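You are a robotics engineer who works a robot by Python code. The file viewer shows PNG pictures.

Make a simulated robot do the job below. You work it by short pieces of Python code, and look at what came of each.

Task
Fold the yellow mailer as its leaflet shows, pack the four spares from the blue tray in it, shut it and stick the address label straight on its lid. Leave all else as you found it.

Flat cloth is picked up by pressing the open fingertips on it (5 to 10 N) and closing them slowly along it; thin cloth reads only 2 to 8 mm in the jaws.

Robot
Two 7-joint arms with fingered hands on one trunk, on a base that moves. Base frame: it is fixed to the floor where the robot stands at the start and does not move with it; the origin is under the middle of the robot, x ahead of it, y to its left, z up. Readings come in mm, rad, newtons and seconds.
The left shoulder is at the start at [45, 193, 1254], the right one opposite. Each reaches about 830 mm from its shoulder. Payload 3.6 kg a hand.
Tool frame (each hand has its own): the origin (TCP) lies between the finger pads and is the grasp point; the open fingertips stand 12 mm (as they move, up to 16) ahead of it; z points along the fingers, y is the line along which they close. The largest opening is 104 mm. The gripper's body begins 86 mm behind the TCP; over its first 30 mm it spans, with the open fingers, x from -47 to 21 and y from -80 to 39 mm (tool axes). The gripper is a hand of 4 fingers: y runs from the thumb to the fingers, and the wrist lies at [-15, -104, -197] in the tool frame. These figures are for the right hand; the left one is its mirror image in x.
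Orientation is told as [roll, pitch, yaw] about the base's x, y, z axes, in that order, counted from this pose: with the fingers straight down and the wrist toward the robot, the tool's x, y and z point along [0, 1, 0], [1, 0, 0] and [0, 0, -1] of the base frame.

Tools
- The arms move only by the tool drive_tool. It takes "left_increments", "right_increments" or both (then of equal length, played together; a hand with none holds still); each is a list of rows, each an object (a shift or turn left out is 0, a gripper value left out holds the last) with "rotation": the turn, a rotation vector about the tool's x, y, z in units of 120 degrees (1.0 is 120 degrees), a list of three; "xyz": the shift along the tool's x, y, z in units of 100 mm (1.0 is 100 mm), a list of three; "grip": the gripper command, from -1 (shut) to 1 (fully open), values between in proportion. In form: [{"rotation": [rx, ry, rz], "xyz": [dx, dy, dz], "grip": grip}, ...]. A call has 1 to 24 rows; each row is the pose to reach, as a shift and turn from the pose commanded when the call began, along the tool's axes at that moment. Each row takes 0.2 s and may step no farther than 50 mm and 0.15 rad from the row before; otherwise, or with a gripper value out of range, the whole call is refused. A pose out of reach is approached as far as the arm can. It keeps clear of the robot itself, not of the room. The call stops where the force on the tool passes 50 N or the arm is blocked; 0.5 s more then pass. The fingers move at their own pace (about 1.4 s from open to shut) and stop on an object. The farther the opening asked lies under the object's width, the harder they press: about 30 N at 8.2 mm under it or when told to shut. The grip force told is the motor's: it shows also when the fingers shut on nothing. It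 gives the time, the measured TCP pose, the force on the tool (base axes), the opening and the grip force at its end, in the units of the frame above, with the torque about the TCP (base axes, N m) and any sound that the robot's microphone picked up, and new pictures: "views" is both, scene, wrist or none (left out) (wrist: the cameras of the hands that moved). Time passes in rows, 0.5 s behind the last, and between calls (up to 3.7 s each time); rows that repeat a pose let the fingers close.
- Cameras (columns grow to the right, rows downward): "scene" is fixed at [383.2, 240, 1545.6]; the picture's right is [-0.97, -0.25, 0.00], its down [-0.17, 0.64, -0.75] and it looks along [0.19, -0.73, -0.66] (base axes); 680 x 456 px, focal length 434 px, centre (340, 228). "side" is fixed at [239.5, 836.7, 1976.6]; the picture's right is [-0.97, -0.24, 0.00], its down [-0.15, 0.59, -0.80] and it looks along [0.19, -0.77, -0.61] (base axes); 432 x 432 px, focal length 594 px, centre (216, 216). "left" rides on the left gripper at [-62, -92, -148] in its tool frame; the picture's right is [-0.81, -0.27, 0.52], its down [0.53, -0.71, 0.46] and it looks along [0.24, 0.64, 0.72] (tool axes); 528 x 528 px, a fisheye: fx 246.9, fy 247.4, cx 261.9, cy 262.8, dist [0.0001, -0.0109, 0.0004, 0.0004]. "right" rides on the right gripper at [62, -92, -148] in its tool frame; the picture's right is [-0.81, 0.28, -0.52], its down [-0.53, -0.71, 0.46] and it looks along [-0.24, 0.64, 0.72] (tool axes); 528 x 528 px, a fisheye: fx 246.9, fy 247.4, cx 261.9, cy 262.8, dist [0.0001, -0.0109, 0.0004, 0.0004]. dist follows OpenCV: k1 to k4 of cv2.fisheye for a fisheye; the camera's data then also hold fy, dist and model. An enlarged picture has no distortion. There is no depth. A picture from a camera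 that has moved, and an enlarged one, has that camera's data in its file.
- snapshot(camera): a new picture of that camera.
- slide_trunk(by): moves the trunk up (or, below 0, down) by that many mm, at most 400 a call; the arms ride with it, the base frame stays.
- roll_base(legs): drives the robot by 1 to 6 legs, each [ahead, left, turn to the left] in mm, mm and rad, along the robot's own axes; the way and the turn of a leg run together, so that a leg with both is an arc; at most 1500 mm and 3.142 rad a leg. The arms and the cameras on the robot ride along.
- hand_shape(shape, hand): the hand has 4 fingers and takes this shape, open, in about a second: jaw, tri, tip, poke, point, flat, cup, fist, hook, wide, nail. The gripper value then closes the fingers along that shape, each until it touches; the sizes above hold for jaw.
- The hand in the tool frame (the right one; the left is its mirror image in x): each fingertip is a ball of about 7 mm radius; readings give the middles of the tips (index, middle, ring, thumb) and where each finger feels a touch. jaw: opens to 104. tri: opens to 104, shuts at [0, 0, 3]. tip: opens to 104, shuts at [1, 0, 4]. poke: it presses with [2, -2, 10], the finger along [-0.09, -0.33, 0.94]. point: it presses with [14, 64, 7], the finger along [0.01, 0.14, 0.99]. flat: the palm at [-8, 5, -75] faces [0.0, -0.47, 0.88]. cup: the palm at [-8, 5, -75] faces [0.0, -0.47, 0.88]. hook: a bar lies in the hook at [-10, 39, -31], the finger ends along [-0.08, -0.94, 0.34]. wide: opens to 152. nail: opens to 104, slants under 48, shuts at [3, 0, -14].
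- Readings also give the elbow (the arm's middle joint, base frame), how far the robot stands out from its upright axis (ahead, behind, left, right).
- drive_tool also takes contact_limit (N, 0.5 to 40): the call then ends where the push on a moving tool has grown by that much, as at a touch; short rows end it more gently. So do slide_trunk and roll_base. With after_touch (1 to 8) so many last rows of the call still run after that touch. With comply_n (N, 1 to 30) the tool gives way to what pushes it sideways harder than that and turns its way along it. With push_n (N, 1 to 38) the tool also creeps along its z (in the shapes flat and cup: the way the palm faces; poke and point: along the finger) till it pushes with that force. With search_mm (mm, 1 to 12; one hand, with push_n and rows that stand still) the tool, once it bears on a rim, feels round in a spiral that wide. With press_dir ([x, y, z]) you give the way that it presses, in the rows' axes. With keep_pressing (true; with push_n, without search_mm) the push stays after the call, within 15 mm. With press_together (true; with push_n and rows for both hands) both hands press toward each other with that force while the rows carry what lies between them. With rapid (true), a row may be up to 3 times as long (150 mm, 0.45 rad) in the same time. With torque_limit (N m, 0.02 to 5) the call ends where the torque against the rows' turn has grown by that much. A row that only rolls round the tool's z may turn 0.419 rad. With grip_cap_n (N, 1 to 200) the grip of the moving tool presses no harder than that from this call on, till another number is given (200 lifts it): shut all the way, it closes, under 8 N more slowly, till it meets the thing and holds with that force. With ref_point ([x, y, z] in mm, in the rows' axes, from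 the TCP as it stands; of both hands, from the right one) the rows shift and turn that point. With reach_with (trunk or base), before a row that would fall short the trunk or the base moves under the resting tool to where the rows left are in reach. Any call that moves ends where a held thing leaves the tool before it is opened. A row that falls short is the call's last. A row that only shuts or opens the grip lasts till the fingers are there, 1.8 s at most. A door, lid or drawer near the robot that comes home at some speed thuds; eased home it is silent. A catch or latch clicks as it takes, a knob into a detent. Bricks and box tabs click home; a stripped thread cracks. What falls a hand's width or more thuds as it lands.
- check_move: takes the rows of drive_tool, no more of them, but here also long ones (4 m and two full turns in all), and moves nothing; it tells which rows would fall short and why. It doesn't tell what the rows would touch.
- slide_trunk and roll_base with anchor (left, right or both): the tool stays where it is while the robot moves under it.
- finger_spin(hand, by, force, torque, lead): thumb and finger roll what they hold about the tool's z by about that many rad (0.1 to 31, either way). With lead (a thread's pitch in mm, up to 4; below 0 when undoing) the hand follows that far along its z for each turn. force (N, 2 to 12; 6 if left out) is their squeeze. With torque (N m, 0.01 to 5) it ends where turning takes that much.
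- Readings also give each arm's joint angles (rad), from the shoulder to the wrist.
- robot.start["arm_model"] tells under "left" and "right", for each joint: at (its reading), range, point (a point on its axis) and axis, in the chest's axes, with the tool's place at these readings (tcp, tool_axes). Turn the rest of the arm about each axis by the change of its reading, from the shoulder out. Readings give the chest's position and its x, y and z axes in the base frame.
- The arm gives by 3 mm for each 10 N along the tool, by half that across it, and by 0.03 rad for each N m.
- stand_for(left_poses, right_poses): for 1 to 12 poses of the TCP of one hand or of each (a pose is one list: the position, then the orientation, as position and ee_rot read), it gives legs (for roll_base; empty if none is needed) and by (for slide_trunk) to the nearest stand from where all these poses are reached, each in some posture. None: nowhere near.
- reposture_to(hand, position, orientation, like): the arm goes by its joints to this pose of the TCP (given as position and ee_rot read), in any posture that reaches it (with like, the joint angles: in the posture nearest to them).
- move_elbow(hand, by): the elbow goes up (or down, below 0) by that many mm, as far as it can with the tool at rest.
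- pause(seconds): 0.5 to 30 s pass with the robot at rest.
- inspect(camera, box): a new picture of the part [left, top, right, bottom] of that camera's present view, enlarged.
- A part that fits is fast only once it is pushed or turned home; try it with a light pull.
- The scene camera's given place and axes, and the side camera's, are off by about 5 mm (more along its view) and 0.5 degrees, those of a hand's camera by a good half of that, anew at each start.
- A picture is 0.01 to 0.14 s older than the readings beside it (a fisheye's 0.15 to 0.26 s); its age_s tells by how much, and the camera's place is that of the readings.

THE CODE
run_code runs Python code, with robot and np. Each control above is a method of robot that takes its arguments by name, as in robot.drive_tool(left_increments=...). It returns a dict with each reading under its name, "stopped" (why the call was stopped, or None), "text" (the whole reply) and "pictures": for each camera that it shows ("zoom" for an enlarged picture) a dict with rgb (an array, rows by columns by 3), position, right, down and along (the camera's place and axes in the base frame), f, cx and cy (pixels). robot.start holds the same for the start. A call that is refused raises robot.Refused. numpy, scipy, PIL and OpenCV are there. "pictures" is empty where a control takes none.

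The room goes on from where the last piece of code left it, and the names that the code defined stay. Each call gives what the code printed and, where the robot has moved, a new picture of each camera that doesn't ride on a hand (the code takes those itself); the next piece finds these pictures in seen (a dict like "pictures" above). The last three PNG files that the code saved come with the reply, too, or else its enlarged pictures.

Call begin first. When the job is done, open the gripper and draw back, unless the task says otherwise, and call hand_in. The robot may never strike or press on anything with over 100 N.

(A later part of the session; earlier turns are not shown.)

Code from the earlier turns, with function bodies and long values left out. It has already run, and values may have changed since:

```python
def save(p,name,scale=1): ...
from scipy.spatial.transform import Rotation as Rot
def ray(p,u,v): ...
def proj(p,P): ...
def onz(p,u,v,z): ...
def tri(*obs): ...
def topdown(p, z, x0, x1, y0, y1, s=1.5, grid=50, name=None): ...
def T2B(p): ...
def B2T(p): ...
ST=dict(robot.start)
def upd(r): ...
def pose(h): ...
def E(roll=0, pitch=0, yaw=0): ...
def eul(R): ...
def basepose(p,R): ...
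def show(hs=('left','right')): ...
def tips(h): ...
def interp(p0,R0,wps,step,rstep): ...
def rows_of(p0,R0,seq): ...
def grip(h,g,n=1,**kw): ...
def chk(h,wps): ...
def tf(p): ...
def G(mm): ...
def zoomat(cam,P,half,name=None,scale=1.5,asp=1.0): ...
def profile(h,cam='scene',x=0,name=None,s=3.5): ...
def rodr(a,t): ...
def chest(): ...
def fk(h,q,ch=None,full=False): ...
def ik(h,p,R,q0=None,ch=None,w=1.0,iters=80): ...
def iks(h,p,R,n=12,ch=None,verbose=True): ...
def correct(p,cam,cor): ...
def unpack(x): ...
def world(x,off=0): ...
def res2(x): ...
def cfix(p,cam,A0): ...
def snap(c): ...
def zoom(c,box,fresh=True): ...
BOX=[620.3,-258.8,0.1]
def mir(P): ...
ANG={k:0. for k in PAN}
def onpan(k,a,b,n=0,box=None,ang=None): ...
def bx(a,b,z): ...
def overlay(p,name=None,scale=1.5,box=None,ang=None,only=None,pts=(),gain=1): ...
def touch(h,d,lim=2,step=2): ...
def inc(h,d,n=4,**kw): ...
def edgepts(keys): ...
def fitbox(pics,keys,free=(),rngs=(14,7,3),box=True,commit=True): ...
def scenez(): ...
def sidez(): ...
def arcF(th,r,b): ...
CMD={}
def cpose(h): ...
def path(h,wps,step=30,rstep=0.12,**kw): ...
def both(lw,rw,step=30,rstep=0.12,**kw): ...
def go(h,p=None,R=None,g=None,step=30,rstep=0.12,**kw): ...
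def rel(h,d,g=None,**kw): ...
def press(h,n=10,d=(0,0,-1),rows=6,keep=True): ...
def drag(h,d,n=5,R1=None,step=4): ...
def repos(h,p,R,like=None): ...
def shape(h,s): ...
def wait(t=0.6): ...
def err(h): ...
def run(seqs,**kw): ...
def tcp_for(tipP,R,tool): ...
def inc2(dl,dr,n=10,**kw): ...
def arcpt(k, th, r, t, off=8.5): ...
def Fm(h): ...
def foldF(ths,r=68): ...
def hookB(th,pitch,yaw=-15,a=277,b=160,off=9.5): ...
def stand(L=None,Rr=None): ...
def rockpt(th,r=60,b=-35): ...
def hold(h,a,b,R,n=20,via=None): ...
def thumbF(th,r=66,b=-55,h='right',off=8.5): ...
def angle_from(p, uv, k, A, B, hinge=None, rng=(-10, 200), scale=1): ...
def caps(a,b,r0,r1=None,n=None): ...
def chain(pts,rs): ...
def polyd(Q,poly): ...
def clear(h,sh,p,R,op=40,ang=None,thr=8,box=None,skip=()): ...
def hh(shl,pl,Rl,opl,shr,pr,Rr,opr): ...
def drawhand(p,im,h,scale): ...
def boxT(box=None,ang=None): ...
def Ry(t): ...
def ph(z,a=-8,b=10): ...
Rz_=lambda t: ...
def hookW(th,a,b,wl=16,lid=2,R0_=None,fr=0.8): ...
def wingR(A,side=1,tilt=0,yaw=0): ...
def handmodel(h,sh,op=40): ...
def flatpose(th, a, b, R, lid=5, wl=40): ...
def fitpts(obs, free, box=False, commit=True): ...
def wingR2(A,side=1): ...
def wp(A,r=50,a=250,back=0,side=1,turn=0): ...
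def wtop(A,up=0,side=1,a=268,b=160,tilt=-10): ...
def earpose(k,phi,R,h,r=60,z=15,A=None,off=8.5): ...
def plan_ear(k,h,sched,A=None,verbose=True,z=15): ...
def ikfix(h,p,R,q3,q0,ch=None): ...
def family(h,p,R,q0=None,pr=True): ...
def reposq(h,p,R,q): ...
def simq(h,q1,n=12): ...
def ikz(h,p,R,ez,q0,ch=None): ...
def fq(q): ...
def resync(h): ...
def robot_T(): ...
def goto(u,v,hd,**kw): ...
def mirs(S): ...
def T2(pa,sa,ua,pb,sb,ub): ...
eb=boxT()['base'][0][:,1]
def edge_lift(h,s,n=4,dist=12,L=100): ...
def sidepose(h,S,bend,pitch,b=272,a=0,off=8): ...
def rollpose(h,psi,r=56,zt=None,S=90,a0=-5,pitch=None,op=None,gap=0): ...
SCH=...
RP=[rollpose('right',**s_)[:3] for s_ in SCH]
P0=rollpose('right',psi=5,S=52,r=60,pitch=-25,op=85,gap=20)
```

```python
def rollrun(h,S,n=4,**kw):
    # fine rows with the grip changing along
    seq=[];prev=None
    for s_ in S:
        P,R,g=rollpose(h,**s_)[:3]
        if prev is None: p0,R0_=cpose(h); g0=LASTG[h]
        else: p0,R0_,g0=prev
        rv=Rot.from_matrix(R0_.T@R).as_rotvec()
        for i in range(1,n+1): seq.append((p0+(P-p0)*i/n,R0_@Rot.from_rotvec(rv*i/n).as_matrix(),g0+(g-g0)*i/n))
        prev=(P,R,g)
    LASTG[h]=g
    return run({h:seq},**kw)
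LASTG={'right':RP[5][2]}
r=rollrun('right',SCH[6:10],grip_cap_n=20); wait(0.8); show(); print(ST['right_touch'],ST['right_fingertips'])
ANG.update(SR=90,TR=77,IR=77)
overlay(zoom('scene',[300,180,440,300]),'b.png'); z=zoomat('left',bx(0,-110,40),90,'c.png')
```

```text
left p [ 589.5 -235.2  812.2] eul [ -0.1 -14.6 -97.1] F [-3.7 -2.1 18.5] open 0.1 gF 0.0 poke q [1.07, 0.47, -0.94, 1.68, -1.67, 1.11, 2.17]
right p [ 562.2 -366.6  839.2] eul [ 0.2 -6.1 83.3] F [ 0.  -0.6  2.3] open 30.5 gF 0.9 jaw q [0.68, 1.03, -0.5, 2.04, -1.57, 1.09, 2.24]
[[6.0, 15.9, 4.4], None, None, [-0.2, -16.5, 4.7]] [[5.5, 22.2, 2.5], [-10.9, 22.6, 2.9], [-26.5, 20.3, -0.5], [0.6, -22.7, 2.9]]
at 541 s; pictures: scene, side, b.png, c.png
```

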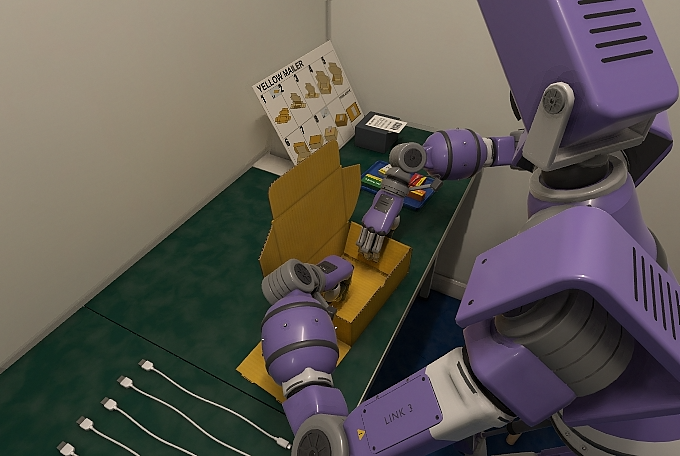

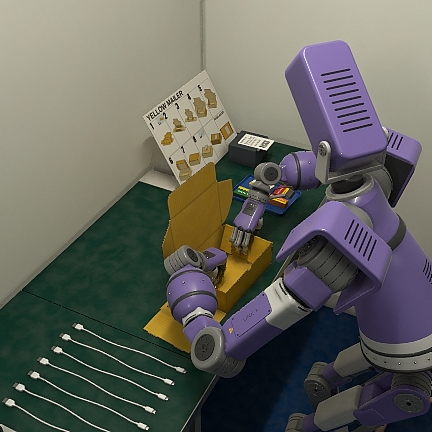

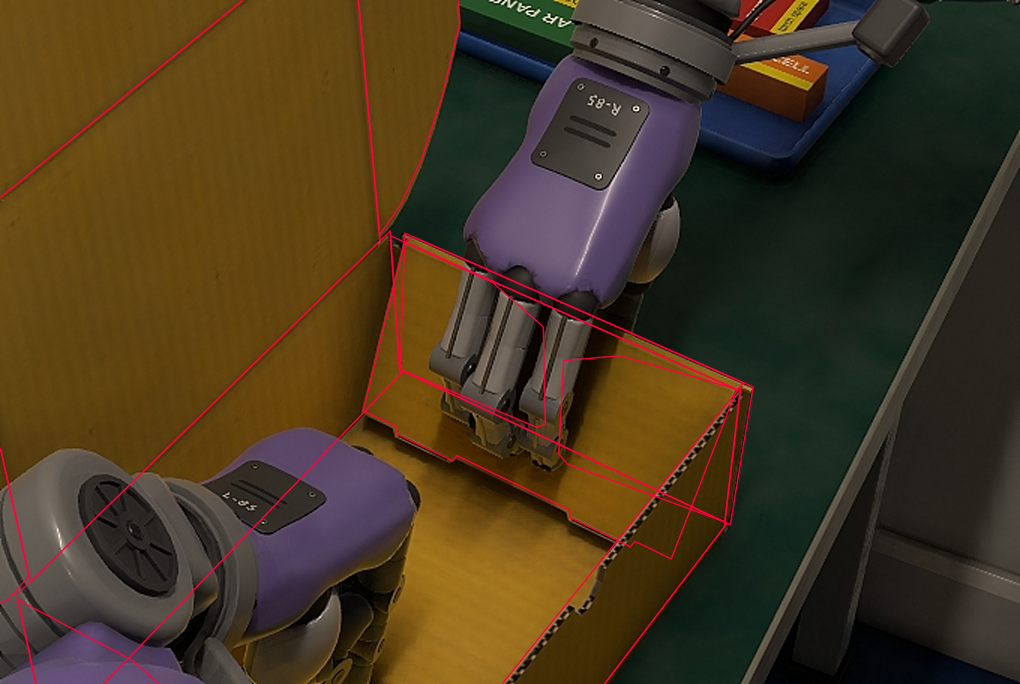

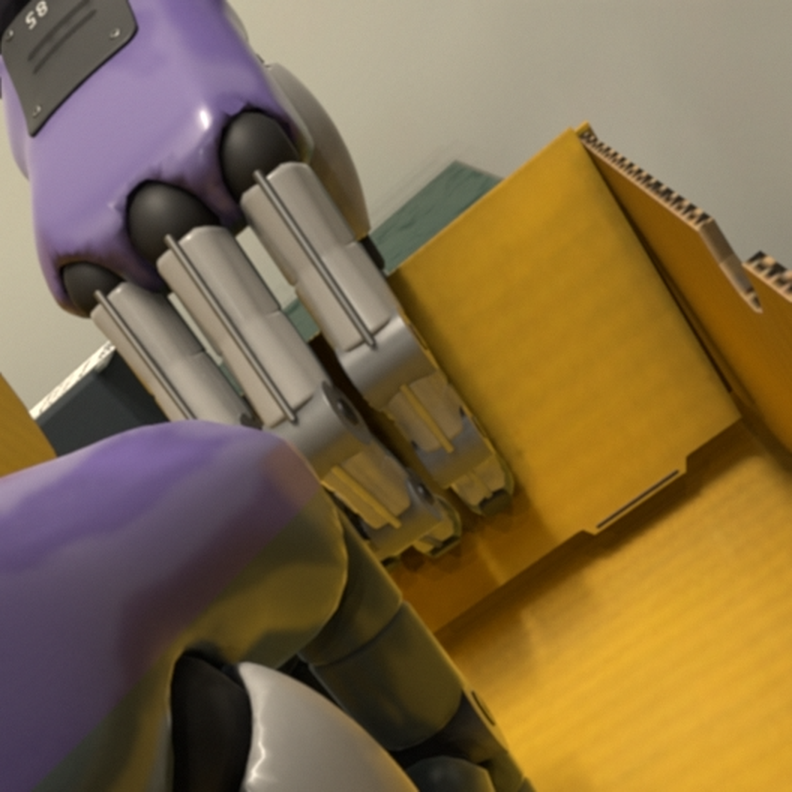

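```python
r=rollrun('right',SCH[10:],n=5,grip_cap_n=20); show(); print(r['text'][-400:]); print(ST['right_touch'],ST['right_fingertips'])
p,R=cpose('right')
r=run({'right':[(p-eb*1.0,R,G(6))]*2+[(p-eb*1.5,R,-1)]*4},grip_cap_n=20); show(); print(r['text'][-400:]); print(ST['right_touch'],ST['right_fingertips'])
ANG.update(SR=90,TR=90,IR=90)
overlay(zoom('scene',[300,180,440,300]),'b.png'); z=zoomat('left',bx(-30,-110,20),60,'c.png')
```

```text
left p [ 590.4 -232.9  810.5] eul [  0.  -14.3 -97.1] F [-2.9  0.4 18.6] open 0.1 gF 0.2 poke q [1.07, 0.48, -0.94, 1.68, -1.67, 1.11, 2.17]
right p [ 561.5 -375.3  833.7] eul [ 0.   0.  83.4] F [2.1 1.5 2.1] open 13.5 gF 12.8 jaw q [0.73, 1.03, -0.55, 2.05, -1.67, 1.15, 2.32]
6, 2.054, -1.669, 1.154, 2.316]
right_elbow: [179.9, -711.7, 1034.8]
right joints allow a turn about the tool's z of: [1.047, -4.712]
trunk travel left (down, up): [-423.0, 113.0]
robot x, y, heading: [134.4, -241.7, -0.191]
stands out: [498.0, 260.0, 391.0, 531.0]
chest position: [179.1, -249.1, 1201.1]
chest axes: [[0.8809, -0.1729, -0.4406], [0.1924, 0.9813, -0.0003], [0.4324, -0.0845, 0.8977]]
[[7.0, 6.4, 2.6], [-11.4, 6.3, 2.8], None, [0.4, -1.6, 1.0]] [[6.9, 11.4, 3.2], [-11.2, 12.0, 3.3], [-26.7, 13.4, -0.8], [0.5, -8.2, -0.1]]
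left p [ 590.4 -232.9  810.5] eul [ -0.1 -14.3 -97.1] F [-2.4 -0.7 16.7] open 0.1 gF 0.1 poke q [1.07, 0.48, -0.94, 1.68, -1.67, 1.11, 2.17]
right p [ 561.1 -375.1  833.7] eul [-0.1 -0.1 83.5] F [2.4 3.2 2.7] open 11.7 gF 20.3 jaw q [0.73, 1.03, -0.55, 2.06, -1.67, 1.15, 2.31]
46, 2.056, -1.669, 1.152, 2.314]
right_elbow: [180.2, -709.9, 1033.5]
right joints allow a turn about the tool's z of: [1.047, -4.712]
trunk travel left (down, up): [-423.0, 113.0]
robot x, y, heading: [134.4, -241.7, -0.191]
stands out: [498.0, 260.0, 391.0, 531.0]
chest position: [179.3, -249.1, 1201.1]
chest axes: [[0.8808, -0.173, -0.4407], [0.1926, 0.9813, -0.0004], [0.4326, -0.0845, 0.8976]]
[[5.5, 6.3, 3.5], [-11.0, 6.7, 3.7], [-26.7, 5.9, -1.6], [0.4, -2.6, 1.6]] [[6.3, 11.7, 3.1], [-10.8, 11.7, 3.7], [-26.9, 11.4, -1.1], [0.5, -8.2, -0.1]]
at 545 s; pictures: scene, side, b.png, c.png
```

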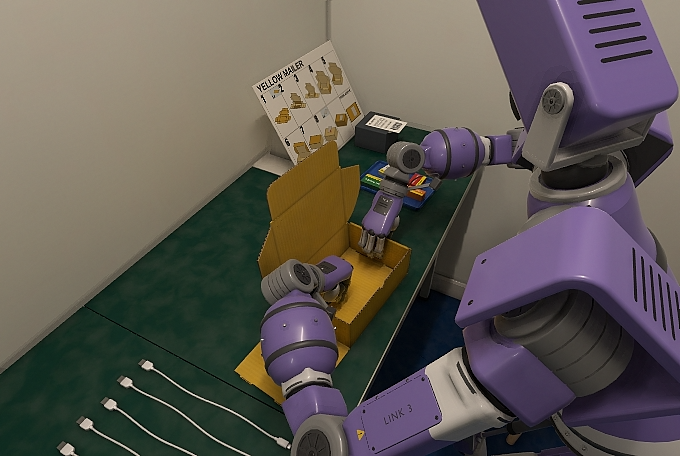

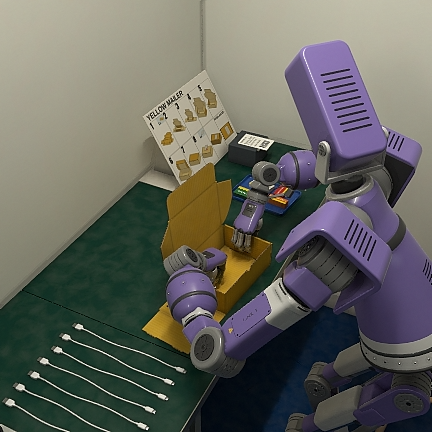

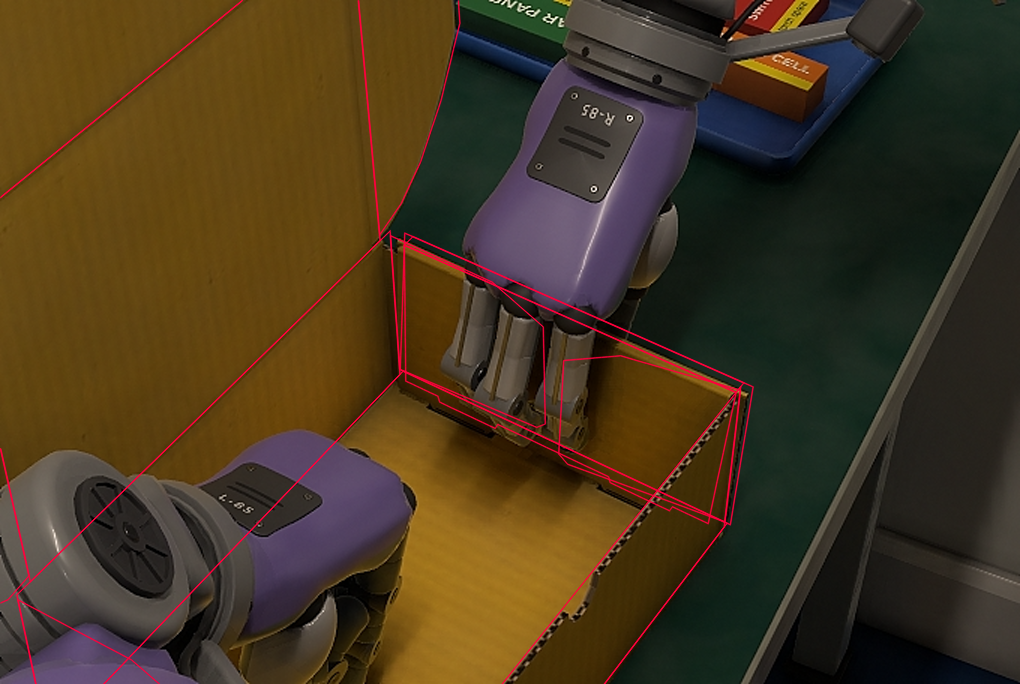

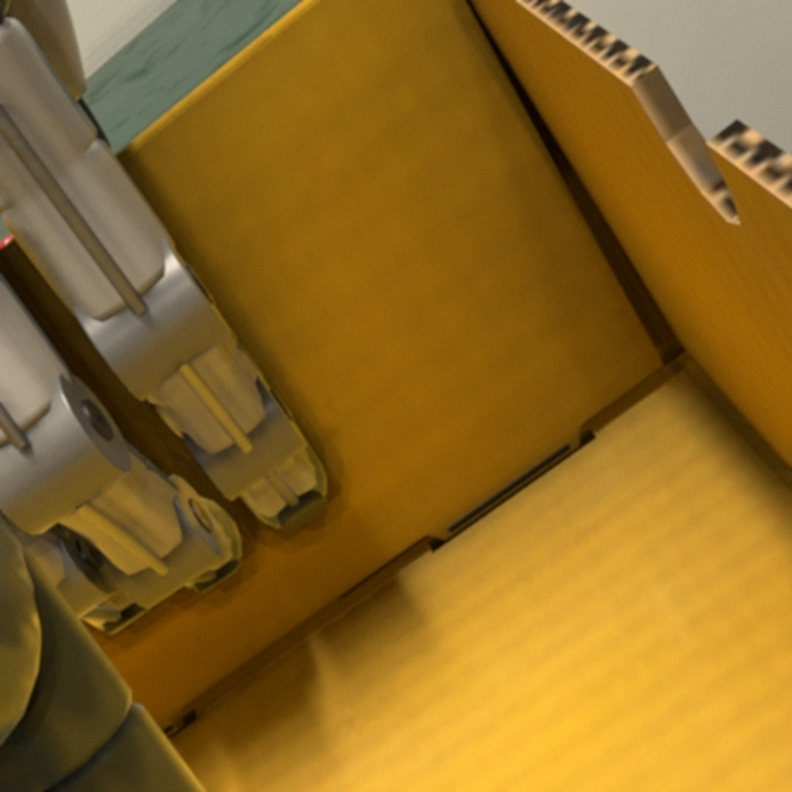

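```python
print(r.keys())
z=zoomat('left',bx(0,-115,5),70,'a.png')
p,R=cpose('right')
r=run({'right':[(p+eb*1.5,R,G(16))]*2+[(p+eb*3,R,G(24))]*2+[(p+eb*5,R,G(34))]*3}); show(); print(ST['right_touch'],[k for k in r if 'sound' in k.lower()])
z=zoomat('left',bx(0,-115,5),70,'b.png'); save(zoom('scene',[335,215,420,290]),'c.png',1.5)
```

```text
dict_keys(['stopped', 'text', 't', 'left_position', 'left_ee_rot', 'left_contact_force', 'left_mean force', 'left_still pressing with', 'left_wrist_torque', 'left_opening', 'left_gripper_force', 'left_shape', 'left_fingertips', 'left_touch', 'left_joint angles', 'left_elbow', 'right_position', 'right_ee_rot', 'right_contact_force', 'right_mean force', 'right_wrist_torque', 'right_opening', 'right_gripper_force', 'right_shape', 'right_fingertips', 'right_touch', 'right_joint angles', 'right_elbow', "right joints allow a turn about the tool's z of", 'trunk travel left (down, up)', 'robot x, y, heading', 'stands out', 'chest position', 'chest axes', 'pictures'])
left p [ 590.5 -233.3  810.6] eul [  0.  -14.3 -97.1] F [-2.3 -1.  17.1] open 0.1 gF 0.1 poke q [1.07, 0.48, -0.94, 1.68, -1.67, 1.11, 2.17]
right p [ 561.  -370.8  834.6] eul [ 0.   0.  83.4] F [-0.3  2.1 -0.3] open 34.7 gF 0.0 jaw q [0.73, 1.02, -0.55, 2.06, -1.68, 1.16, 2.33]
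[[6.4, 18.0, 5.8], [-11.1, 18.1, 6.5], None, None] []
at 547 s; pictures: scene, side, a.png, b.png, c.png
```

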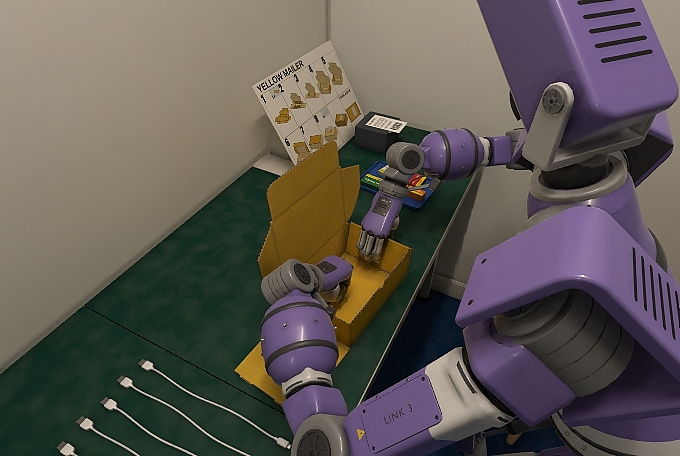

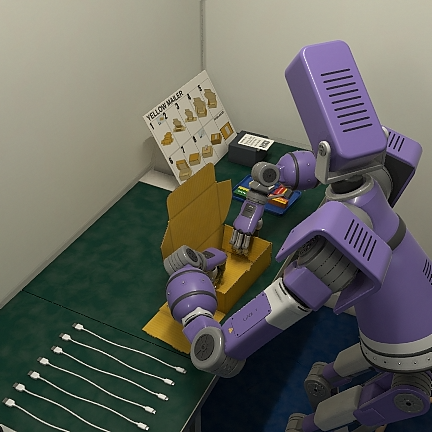

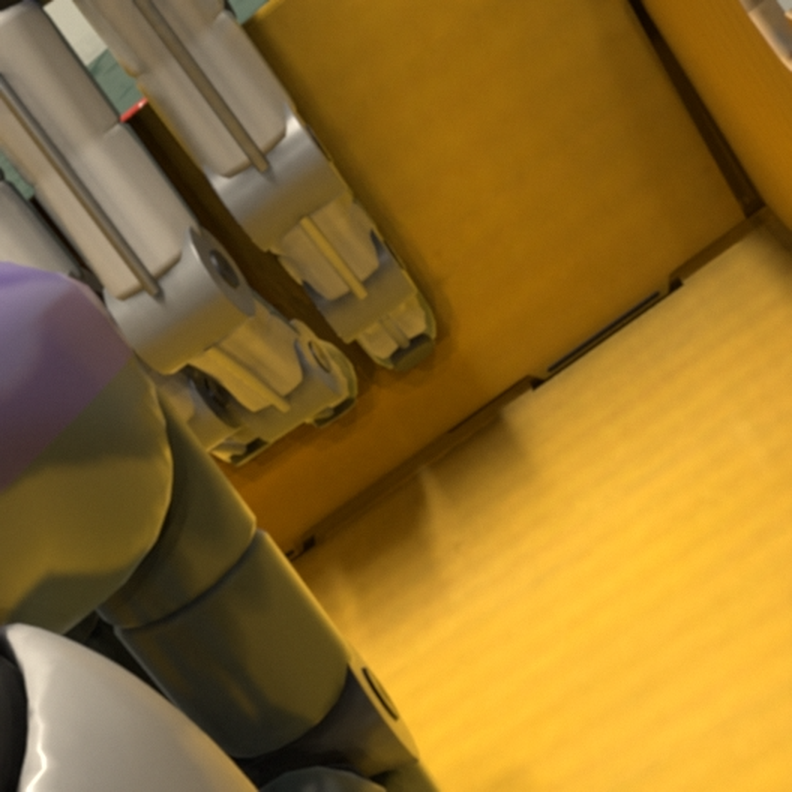

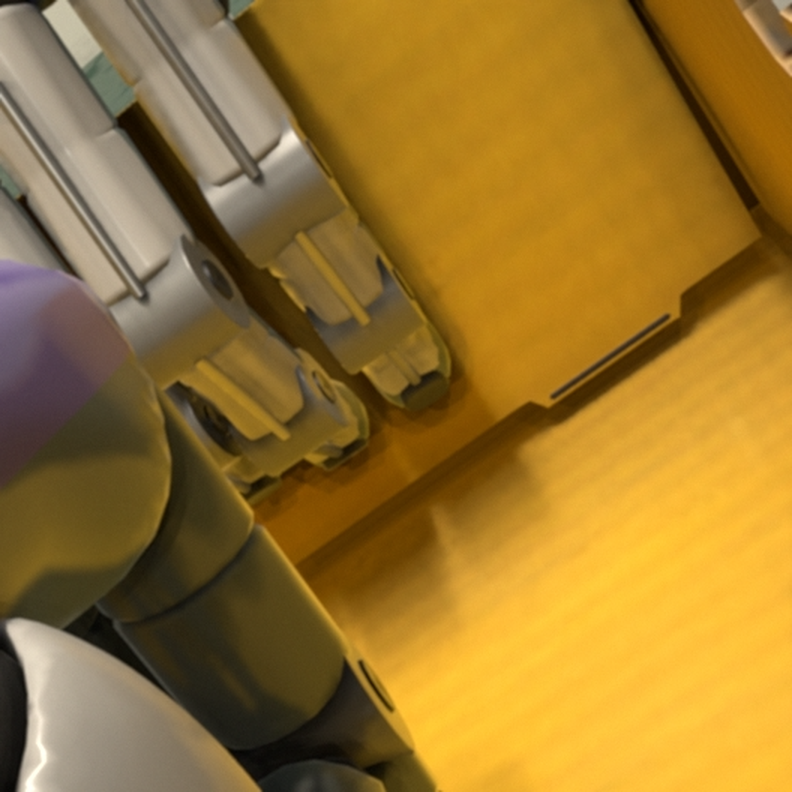

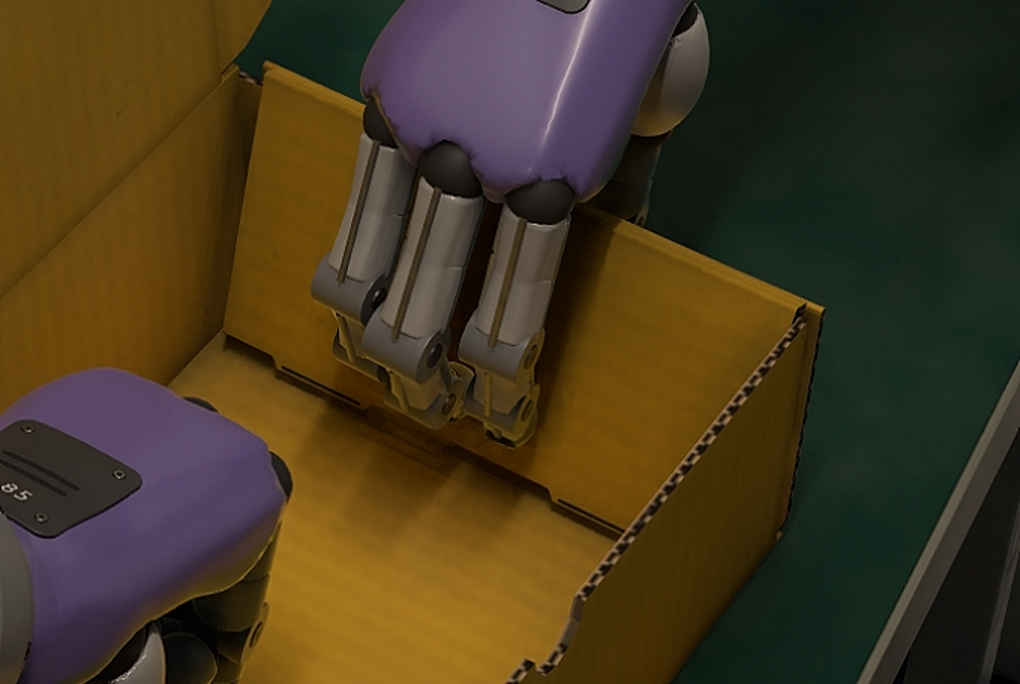

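```python
fitbox([scenez(),sidez()],['SL','IL'],rngs=(6,3))
eb=boxT()['base'][0][:,1]; ea=boxT()['base'][0][:,0]
def loc(P): T=boxT()['base']; return (np.asarray(P)-T[1])@T[0]
print(loc(pose('right')[0]),loc(tips('right')))
p,R=cpose('right'); Pc=p+eb*(-120.2-loc(pose('right')[0])[1])+[0,0,-3]
def snd(r): print('  sounds:',[l for l in r['text'].split('\n') if any(w in l.lower() for w in('sound','click','heard','snap'))])
r=run({'right':[(p+(Pc-p)*(i+1)/6,R,G(34-4.5*(i+1))) for i in range(6)]+[(Pc,R,-1)]*3},grip_cap_n=20); show('right'); snd(r); print(loc(tips('right')),ST['right_touch'])
z=zoomat('left',bx(-35,-115,5),35,'a.png')
r=press('right',12,rows=10,keep=False); show(); snd(r); print(loc(tips('right')))
z=zoomat('left',bx(-35,-115,5),35,'b.png'); save(zoom('scene',[335,215,420,290]),'c.png',1.5)
```

```text
fit [ 581.9 -255.3   -6.9] n [20, 25] rms 0.49
[  -6.9 -117.2   32.1] [[ -13.2  -92.9   28.1]
 [   4.   -92.6   28.5]
 [  19.3  -91.8   31.5]
 [  -7.  -141.8   29.4]]
right p [ 560.8 -375.4  831.4] eul [-0.1 -0.1 83.4] F [ 2.  -0.9  3.1] open 13.4 gF 19.9 jaw q [0.72, 1.03, -0.55, 2.05, -1.67, 1.15, 2.31]
  sounds: []
[[ -13.  -109.7   25.8]
 [   4.3 -109.2   25.5]
 [  21.5 -108.1   29.7]
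 [  -7.7 -128.2   28.7]] [[5.6, 7.0, 3.1], [-11.2, 6.7, 3.0], [-28.6, 7.2, 0.0], [0.5, -1.9, -0.4]]
left p [ 590.6 -233.2  810.5] eul [ -0.1 -14.3 -97.1] F [-1.9 -0.6 16.5] open 0.1 gF 0.0 poke q [1.07, 0.48, -0.94, 1.68, -1.67, 1.11, 2.17]
right p [ 562.7 -375.9  831.1] eul [-0.1 -0.3 83.5] F [-1.2 -1.8 12.3] open 13.7 gF 20.3 jaw q [0.72, 1.03, -0.55, 2.05, -1.67, 1.15, 2.31]
  sounds: []
[[ -10.8 -111.1   25.9]
 [   6.3 -109.8   27.3]
 [  22.9 -109.3   28.4]
 [  -5.7 -128.5   28.4]]
at 553 s; pictures: scene, side, a.png, b.png, c.png
```

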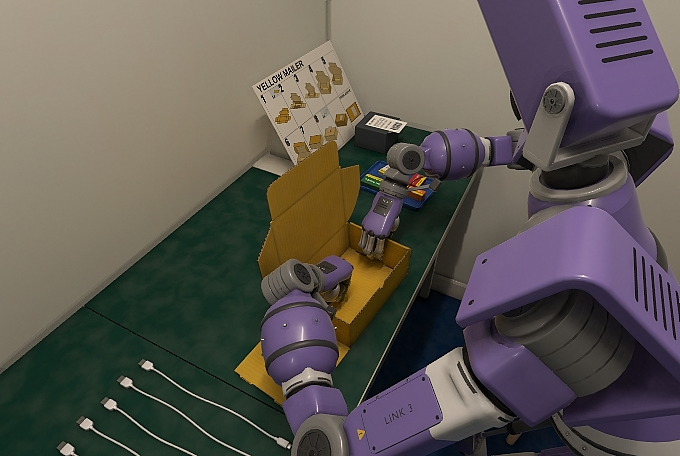

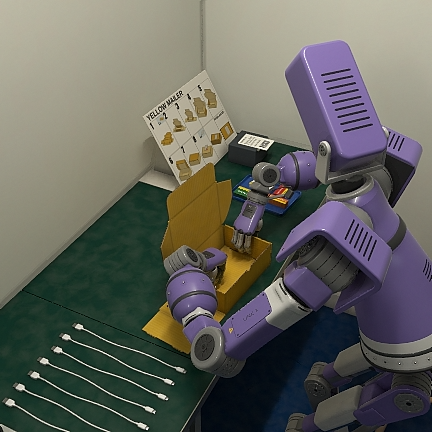

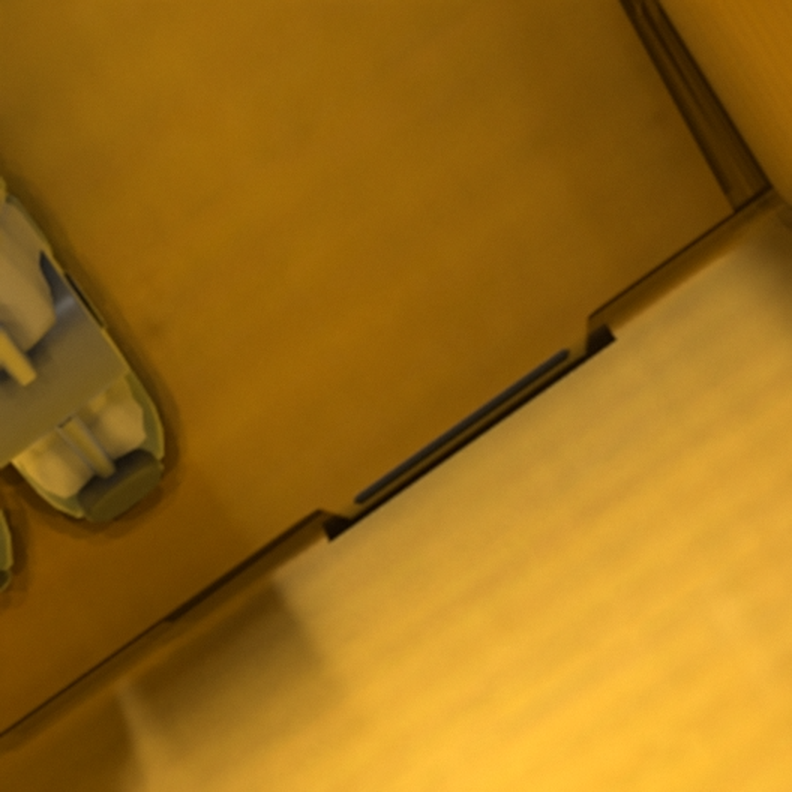

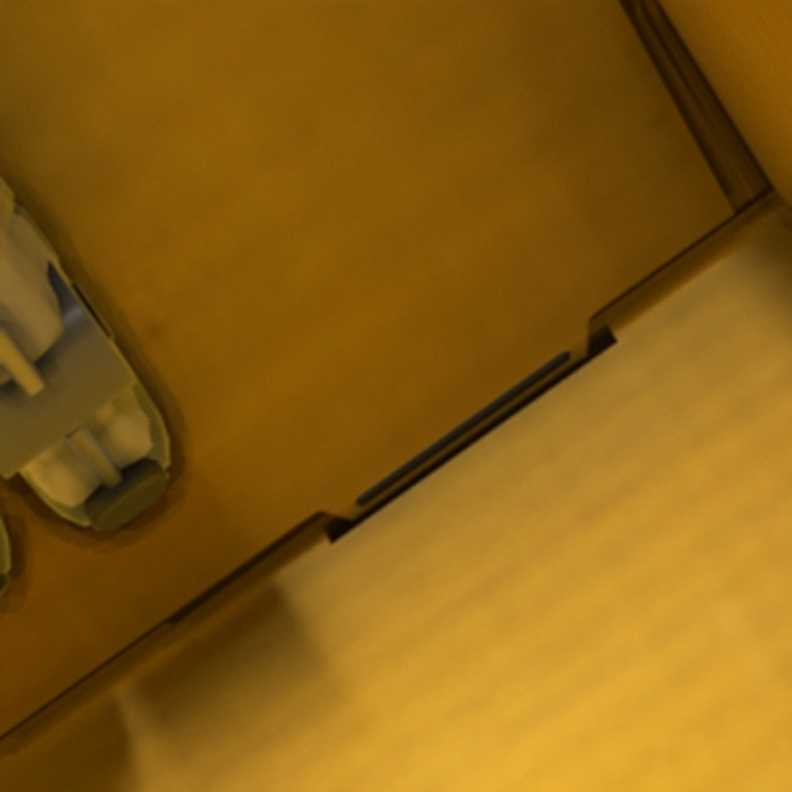

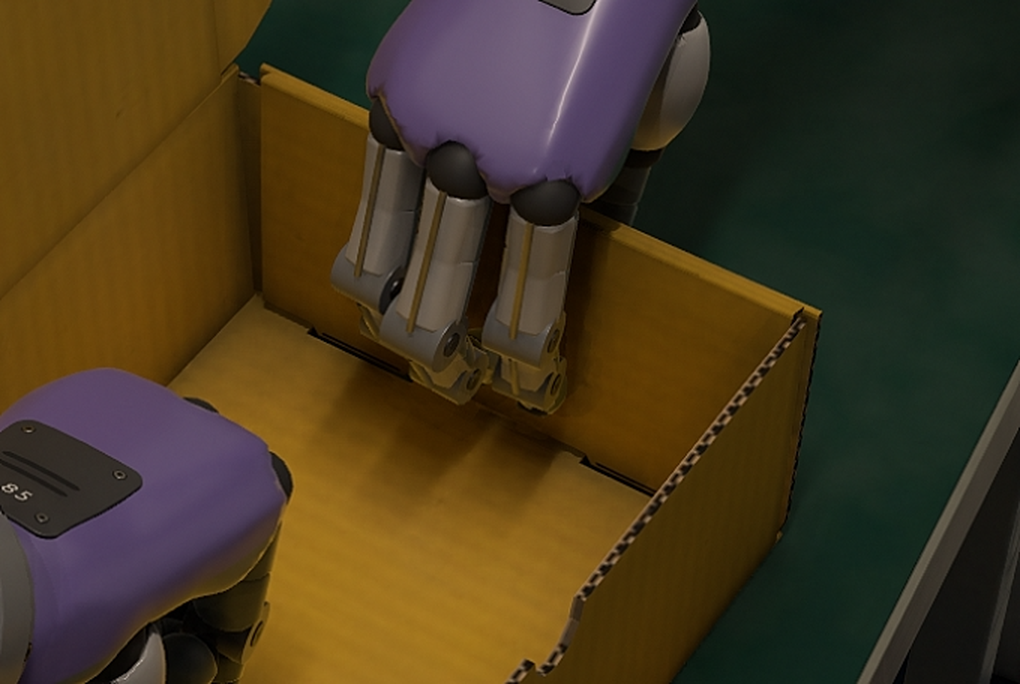

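```python
z=zoomat('right',bx(-72,-120,72),28,'a.png')
z=zoomat('left',bx(-70,-120,72),28,'b.png')
z=zoomat('scene',bx(70,-120,72),30,'c.png')
```

```text
at 553 s; pictures: a.png, b.png, c.png
```

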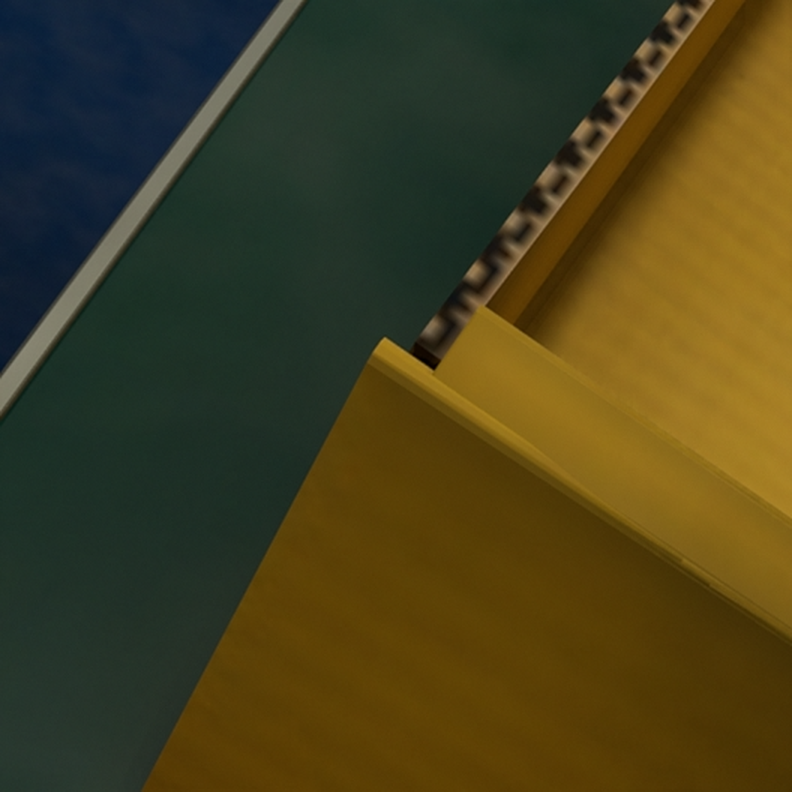

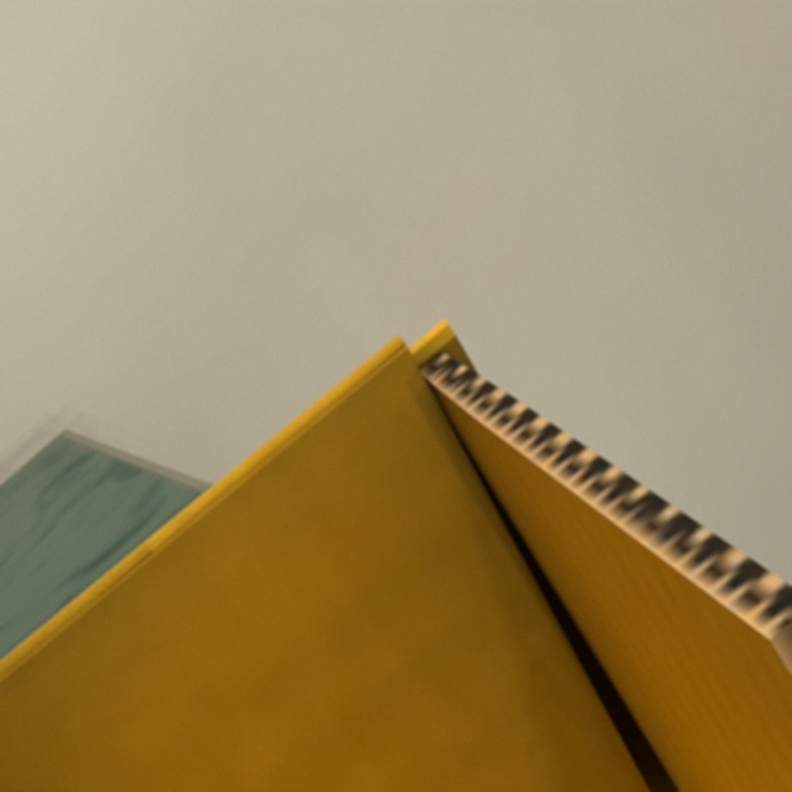

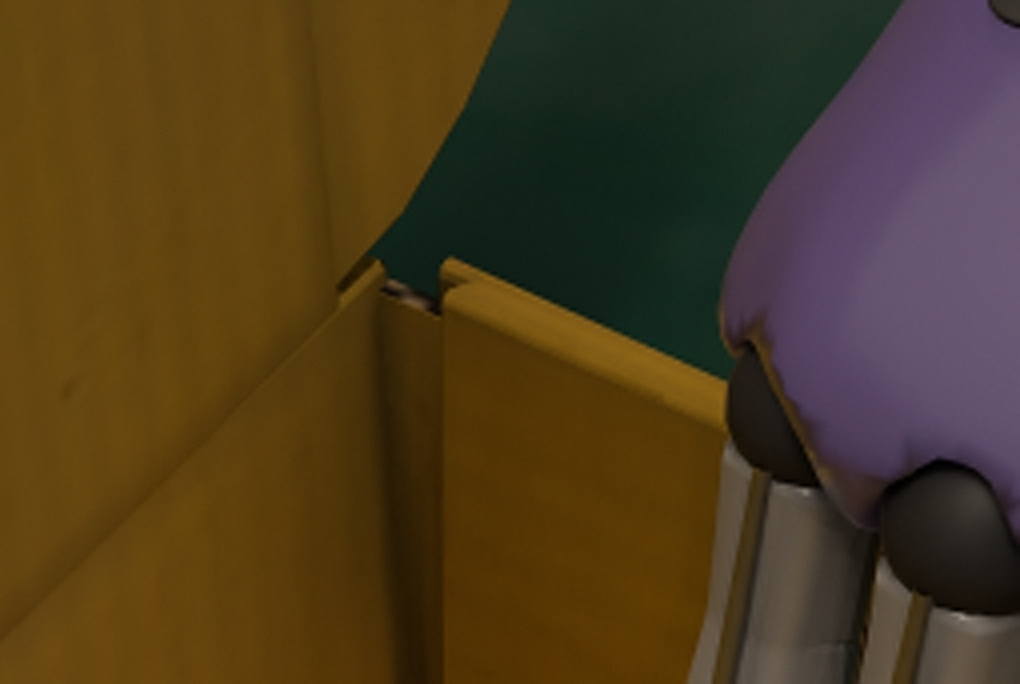

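```python
p,R=pose('right'); CMD['right']=None
r=run({'right':[(p,R,G(15))]*2+[(p-[0,0,z],R,G(15)) for z in(2,4,6,8,10,12)]},contact_limit=8); show('right'); snd(r); print(loc(tips('right')),ST['right_touch'])
r=grip('right',-1,n=3,grip_cap_n=35); show('right'); snd(r); print(loc(tips('right')),ST['right_touch'])
r=press('right',15,rows=10,keep=False); snd(r); r=wait(6); show(); snd(r)
z=zoomat('left',bx(-35,-115,5),35,'a.png')
rel('right',[0,0,3],step=1); p,R=cpose('right')
r=run({'right':[(p+eb*1,R,G(13))]*2+[(p+eb*3,R,G(17))]*2+[(p+eb*5,R,G(21))]*2+[(p+eb*7,R,G(25))]*3}); show('right'); snd(r); print(loc(tips('right')),ST['right_touch'])
z=zoomat('left',bx(-35,-115,5),35,'b.png')
```

```text
right p [ 561.7 -376.6  814.2] eul [ 0.2 -0.1 83.6] F [-0.6  0.3  1.9] open 16.5 gF 0.0 jaw q [0.71, 1.01, -0.56, 2.01, -1.69, 1.13, 2.28]
  sounds: []
[[ -12.7 -109.3    9.1]
 [   3.6 -109.     9.3]
 [  21.4 -108.8   11.8]
 [  -6.7 -132.    10.6]] [[7.3, 7.3, 3.2], [-10.6, 7.9, 2.9], None, [0.9, -2.7, 0.9]]
right p [ 562.  -376.6  814.2] eul [ 0.2 -0.1 83.7] F [1.6 0.6 2. ] open 10.6 gF 29.9 jaw q [0.71, 1.01, -0.56, 2.01, -1.69, 1.13, 2.27]
  sounds: []
[[ -12.9 -112.1    8.3]
 [   5.5 -111.4    8.4]
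 [  21.5 -111.1   11.2]
 [  -6.6 -130.7   10.3]] [[8.3, 7.7, 3.4], [-11.1, 7.3, 2.6], [-26.9, 6.7, 0.3], [1.2, -2.2, 0.7]]
  sounds: []
left p [ 590.1 -232.9  812.3] eul [  0.1 -14.3 -96.9] F [-0.6 -0.6 18.9] open 0.1 gF 0.1 poke q [1.07, 0.48, -0.94, 1.68, -1.67, 1.11, 2.16]
right p [ 560.5 -374.1  813.1] eul [ 0.2 -0.3 83.7] F [-1.9 -2.5 14.9] open 10.8 gF 29.7 jaw q [0.7, 1.01, -0.56, 2.01, -1.69, 1.13, 2.27]
  sounds: []
right p [ 561.5 -370.3  813.8] eul [ 0.2 -0.5 83.9] F [-3.1 -2.6 10.6] open 29.9 gF 0.0 jaw q [0.72, 0.99, -0.57, 2.02, -1.7, 1.14, 2.29]
  sounds: []
[[ -12.1  -93.4    7.8]
 [   5.7  -93.7    7.8]
 [  21.8  -95.1   10.4]
 [  -6.1 -138.3    8. ]] [[9.1, 24.5, 12.4], [-8.0, 21.4, 11.8], [-28.3, 14.6, 1.2], None]
at 569 s; pictures: scene, side, a.png, b.png
```

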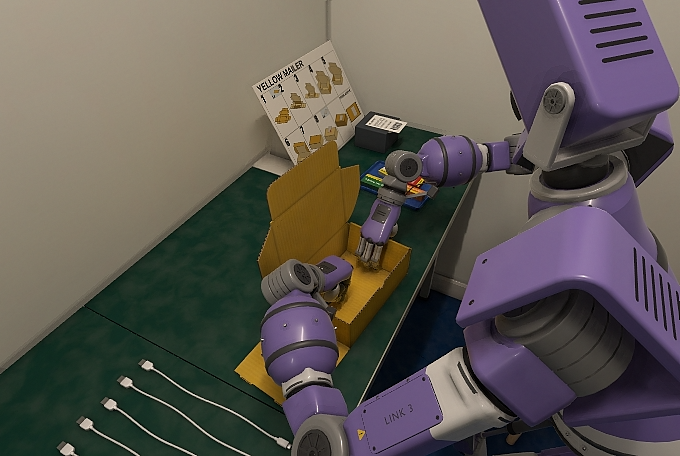

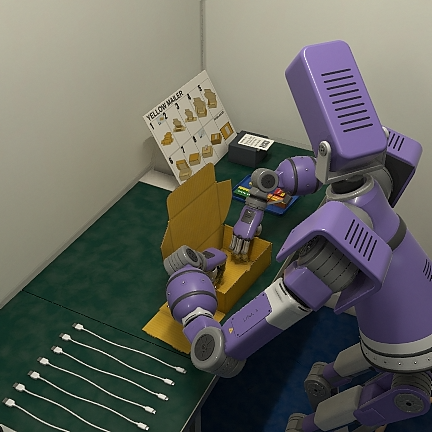

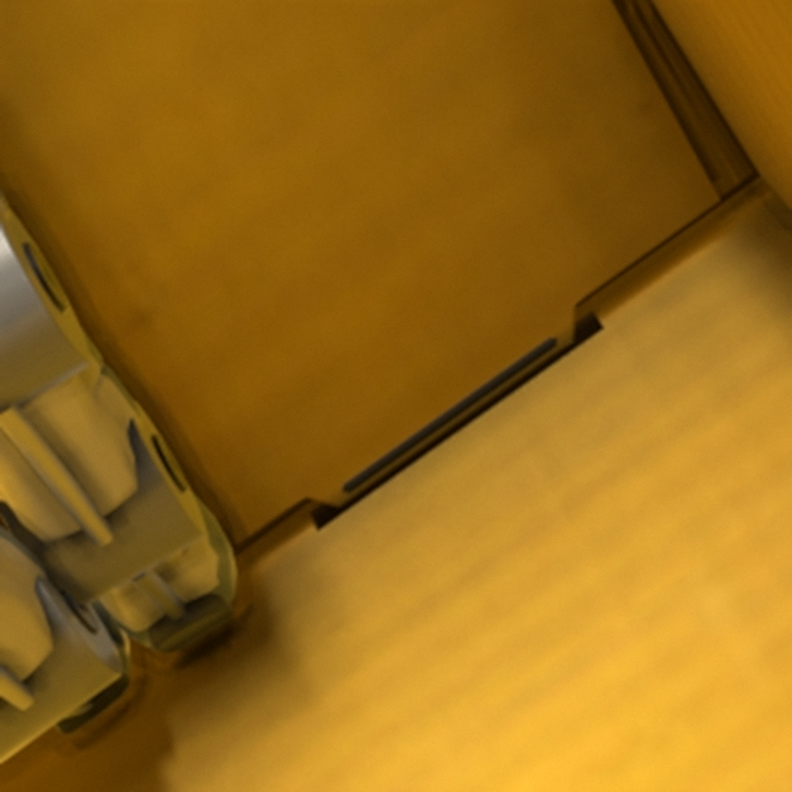

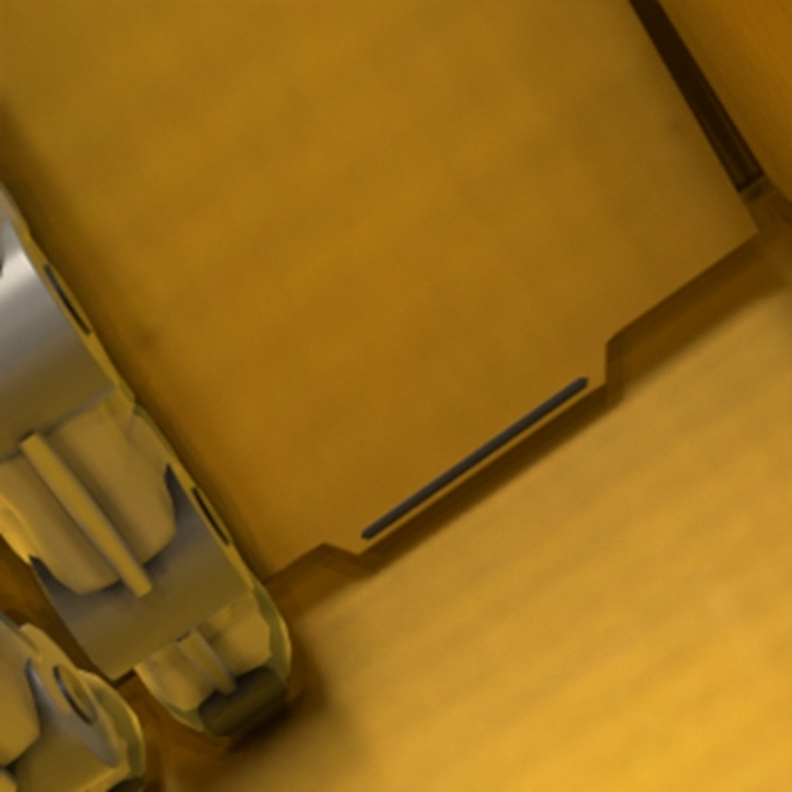

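```python
import inspect as _i, types
names=[k for k,v in globals().items() if isinstance(v,types.FunctionType)]
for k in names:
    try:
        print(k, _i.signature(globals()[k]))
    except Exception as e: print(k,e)
print(BOX,ANG)
print(SCH)
show()
```

```text
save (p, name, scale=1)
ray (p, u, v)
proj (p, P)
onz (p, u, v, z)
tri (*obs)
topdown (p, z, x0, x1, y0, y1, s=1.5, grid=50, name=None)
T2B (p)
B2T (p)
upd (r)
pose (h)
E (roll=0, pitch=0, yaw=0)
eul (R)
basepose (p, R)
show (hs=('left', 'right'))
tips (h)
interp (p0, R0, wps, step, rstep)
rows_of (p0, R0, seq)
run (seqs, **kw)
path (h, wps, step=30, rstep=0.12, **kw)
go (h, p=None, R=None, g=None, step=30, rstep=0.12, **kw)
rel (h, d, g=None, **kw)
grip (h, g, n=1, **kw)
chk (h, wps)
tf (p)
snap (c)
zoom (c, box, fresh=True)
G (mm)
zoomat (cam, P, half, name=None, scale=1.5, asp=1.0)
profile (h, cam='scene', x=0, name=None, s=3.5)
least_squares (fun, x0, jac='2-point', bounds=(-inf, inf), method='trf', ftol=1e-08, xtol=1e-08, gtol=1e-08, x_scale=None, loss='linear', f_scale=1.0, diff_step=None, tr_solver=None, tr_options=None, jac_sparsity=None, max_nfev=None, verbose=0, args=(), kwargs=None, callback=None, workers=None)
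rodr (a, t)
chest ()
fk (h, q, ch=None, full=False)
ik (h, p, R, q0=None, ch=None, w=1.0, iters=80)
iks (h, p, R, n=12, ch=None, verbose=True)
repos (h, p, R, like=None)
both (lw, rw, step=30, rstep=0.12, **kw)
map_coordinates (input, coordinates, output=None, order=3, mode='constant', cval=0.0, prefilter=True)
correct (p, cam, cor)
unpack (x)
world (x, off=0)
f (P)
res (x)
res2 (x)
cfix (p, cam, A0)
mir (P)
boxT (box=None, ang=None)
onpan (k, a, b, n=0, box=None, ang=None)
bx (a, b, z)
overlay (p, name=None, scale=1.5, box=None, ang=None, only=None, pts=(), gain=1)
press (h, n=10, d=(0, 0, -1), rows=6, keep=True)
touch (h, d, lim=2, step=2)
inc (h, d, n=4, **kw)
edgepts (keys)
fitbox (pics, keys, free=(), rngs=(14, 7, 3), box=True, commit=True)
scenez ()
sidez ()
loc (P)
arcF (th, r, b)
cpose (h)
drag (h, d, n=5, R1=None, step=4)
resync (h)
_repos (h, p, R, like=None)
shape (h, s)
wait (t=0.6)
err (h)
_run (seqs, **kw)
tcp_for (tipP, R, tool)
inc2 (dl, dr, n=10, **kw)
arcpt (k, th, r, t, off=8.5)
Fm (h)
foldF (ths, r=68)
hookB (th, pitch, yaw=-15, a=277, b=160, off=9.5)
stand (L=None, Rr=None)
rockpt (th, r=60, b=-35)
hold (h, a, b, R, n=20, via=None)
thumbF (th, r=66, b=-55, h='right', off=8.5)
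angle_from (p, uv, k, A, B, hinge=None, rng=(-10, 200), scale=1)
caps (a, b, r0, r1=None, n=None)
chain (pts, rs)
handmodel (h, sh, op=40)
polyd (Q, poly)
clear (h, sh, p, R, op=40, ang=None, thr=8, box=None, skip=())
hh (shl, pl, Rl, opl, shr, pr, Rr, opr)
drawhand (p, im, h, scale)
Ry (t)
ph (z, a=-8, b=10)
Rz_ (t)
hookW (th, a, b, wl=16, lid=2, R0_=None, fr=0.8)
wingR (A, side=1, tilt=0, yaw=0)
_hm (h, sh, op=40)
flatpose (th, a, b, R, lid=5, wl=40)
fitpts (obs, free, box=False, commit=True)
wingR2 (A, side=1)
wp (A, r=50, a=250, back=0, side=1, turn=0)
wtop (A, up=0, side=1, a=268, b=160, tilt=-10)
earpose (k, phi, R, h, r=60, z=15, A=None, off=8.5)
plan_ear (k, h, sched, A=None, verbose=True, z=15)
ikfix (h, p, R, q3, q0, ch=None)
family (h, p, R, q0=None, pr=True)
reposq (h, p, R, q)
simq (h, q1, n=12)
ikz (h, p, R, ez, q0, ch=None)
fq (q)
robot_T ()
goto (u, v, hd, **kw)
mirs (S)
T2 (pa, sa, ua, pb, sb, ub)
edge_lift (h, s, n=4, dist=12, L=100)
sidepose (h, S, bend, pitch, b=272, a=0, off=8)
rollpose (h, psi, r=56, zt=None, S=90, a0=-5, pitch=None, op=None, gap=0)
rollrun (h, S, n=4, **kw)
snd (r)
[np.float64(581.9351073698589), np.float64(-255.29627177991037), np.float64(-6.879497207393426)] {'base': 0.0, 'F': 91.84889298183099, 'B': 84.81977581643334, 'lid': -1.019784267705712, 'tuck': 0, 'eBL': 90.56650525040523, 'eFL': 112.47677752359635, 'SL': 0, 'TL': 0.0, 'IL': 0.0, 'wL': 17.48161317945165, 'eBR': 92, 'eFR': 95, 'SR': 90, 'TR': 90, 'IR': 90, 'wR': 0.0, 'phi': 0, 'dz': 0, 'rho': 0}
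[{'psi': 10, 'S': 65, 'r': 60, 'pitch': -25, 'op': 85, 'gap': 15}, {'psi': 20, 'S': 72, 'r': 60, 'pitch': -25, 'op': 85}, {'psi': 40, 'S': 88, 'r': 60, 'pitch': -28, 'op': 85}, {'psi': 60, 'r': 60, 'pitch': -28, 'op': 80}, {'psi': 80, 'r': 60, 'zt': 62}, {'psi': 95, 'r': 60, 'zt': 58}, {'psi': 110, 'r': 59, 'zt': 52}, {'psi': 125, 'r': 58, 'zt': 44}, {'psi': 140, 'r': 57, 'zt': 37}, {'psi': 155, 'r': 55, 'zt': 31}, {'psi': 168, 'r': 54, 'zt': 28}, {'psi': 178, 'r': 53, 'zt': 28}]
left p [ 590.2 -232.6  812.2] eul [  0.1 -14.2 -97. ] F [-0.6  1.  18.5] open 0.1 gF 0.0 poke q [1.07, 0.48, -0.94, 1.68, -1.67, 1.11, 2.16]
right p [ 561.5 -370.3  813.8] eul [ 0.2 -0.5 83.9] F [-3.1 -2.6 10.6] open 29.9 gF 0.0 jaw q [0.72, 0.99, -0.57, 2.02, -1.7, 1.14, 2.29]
at 569 s; pictures: none, as the robot has not moved
```

```python
P=bx(0,-117,30)
print(P)
zoomat('scene',P,130,'s1.png',scale=1.5)
zoomat('left',P,100,'l1.png',scale=1.5)
zoomat('right',P,100,'r1.png',scale=1.5)
```

```text
[ 567.9 -371.5  832.5]
at 569 s; pictures: s1.png, l1.png, r1.png
```

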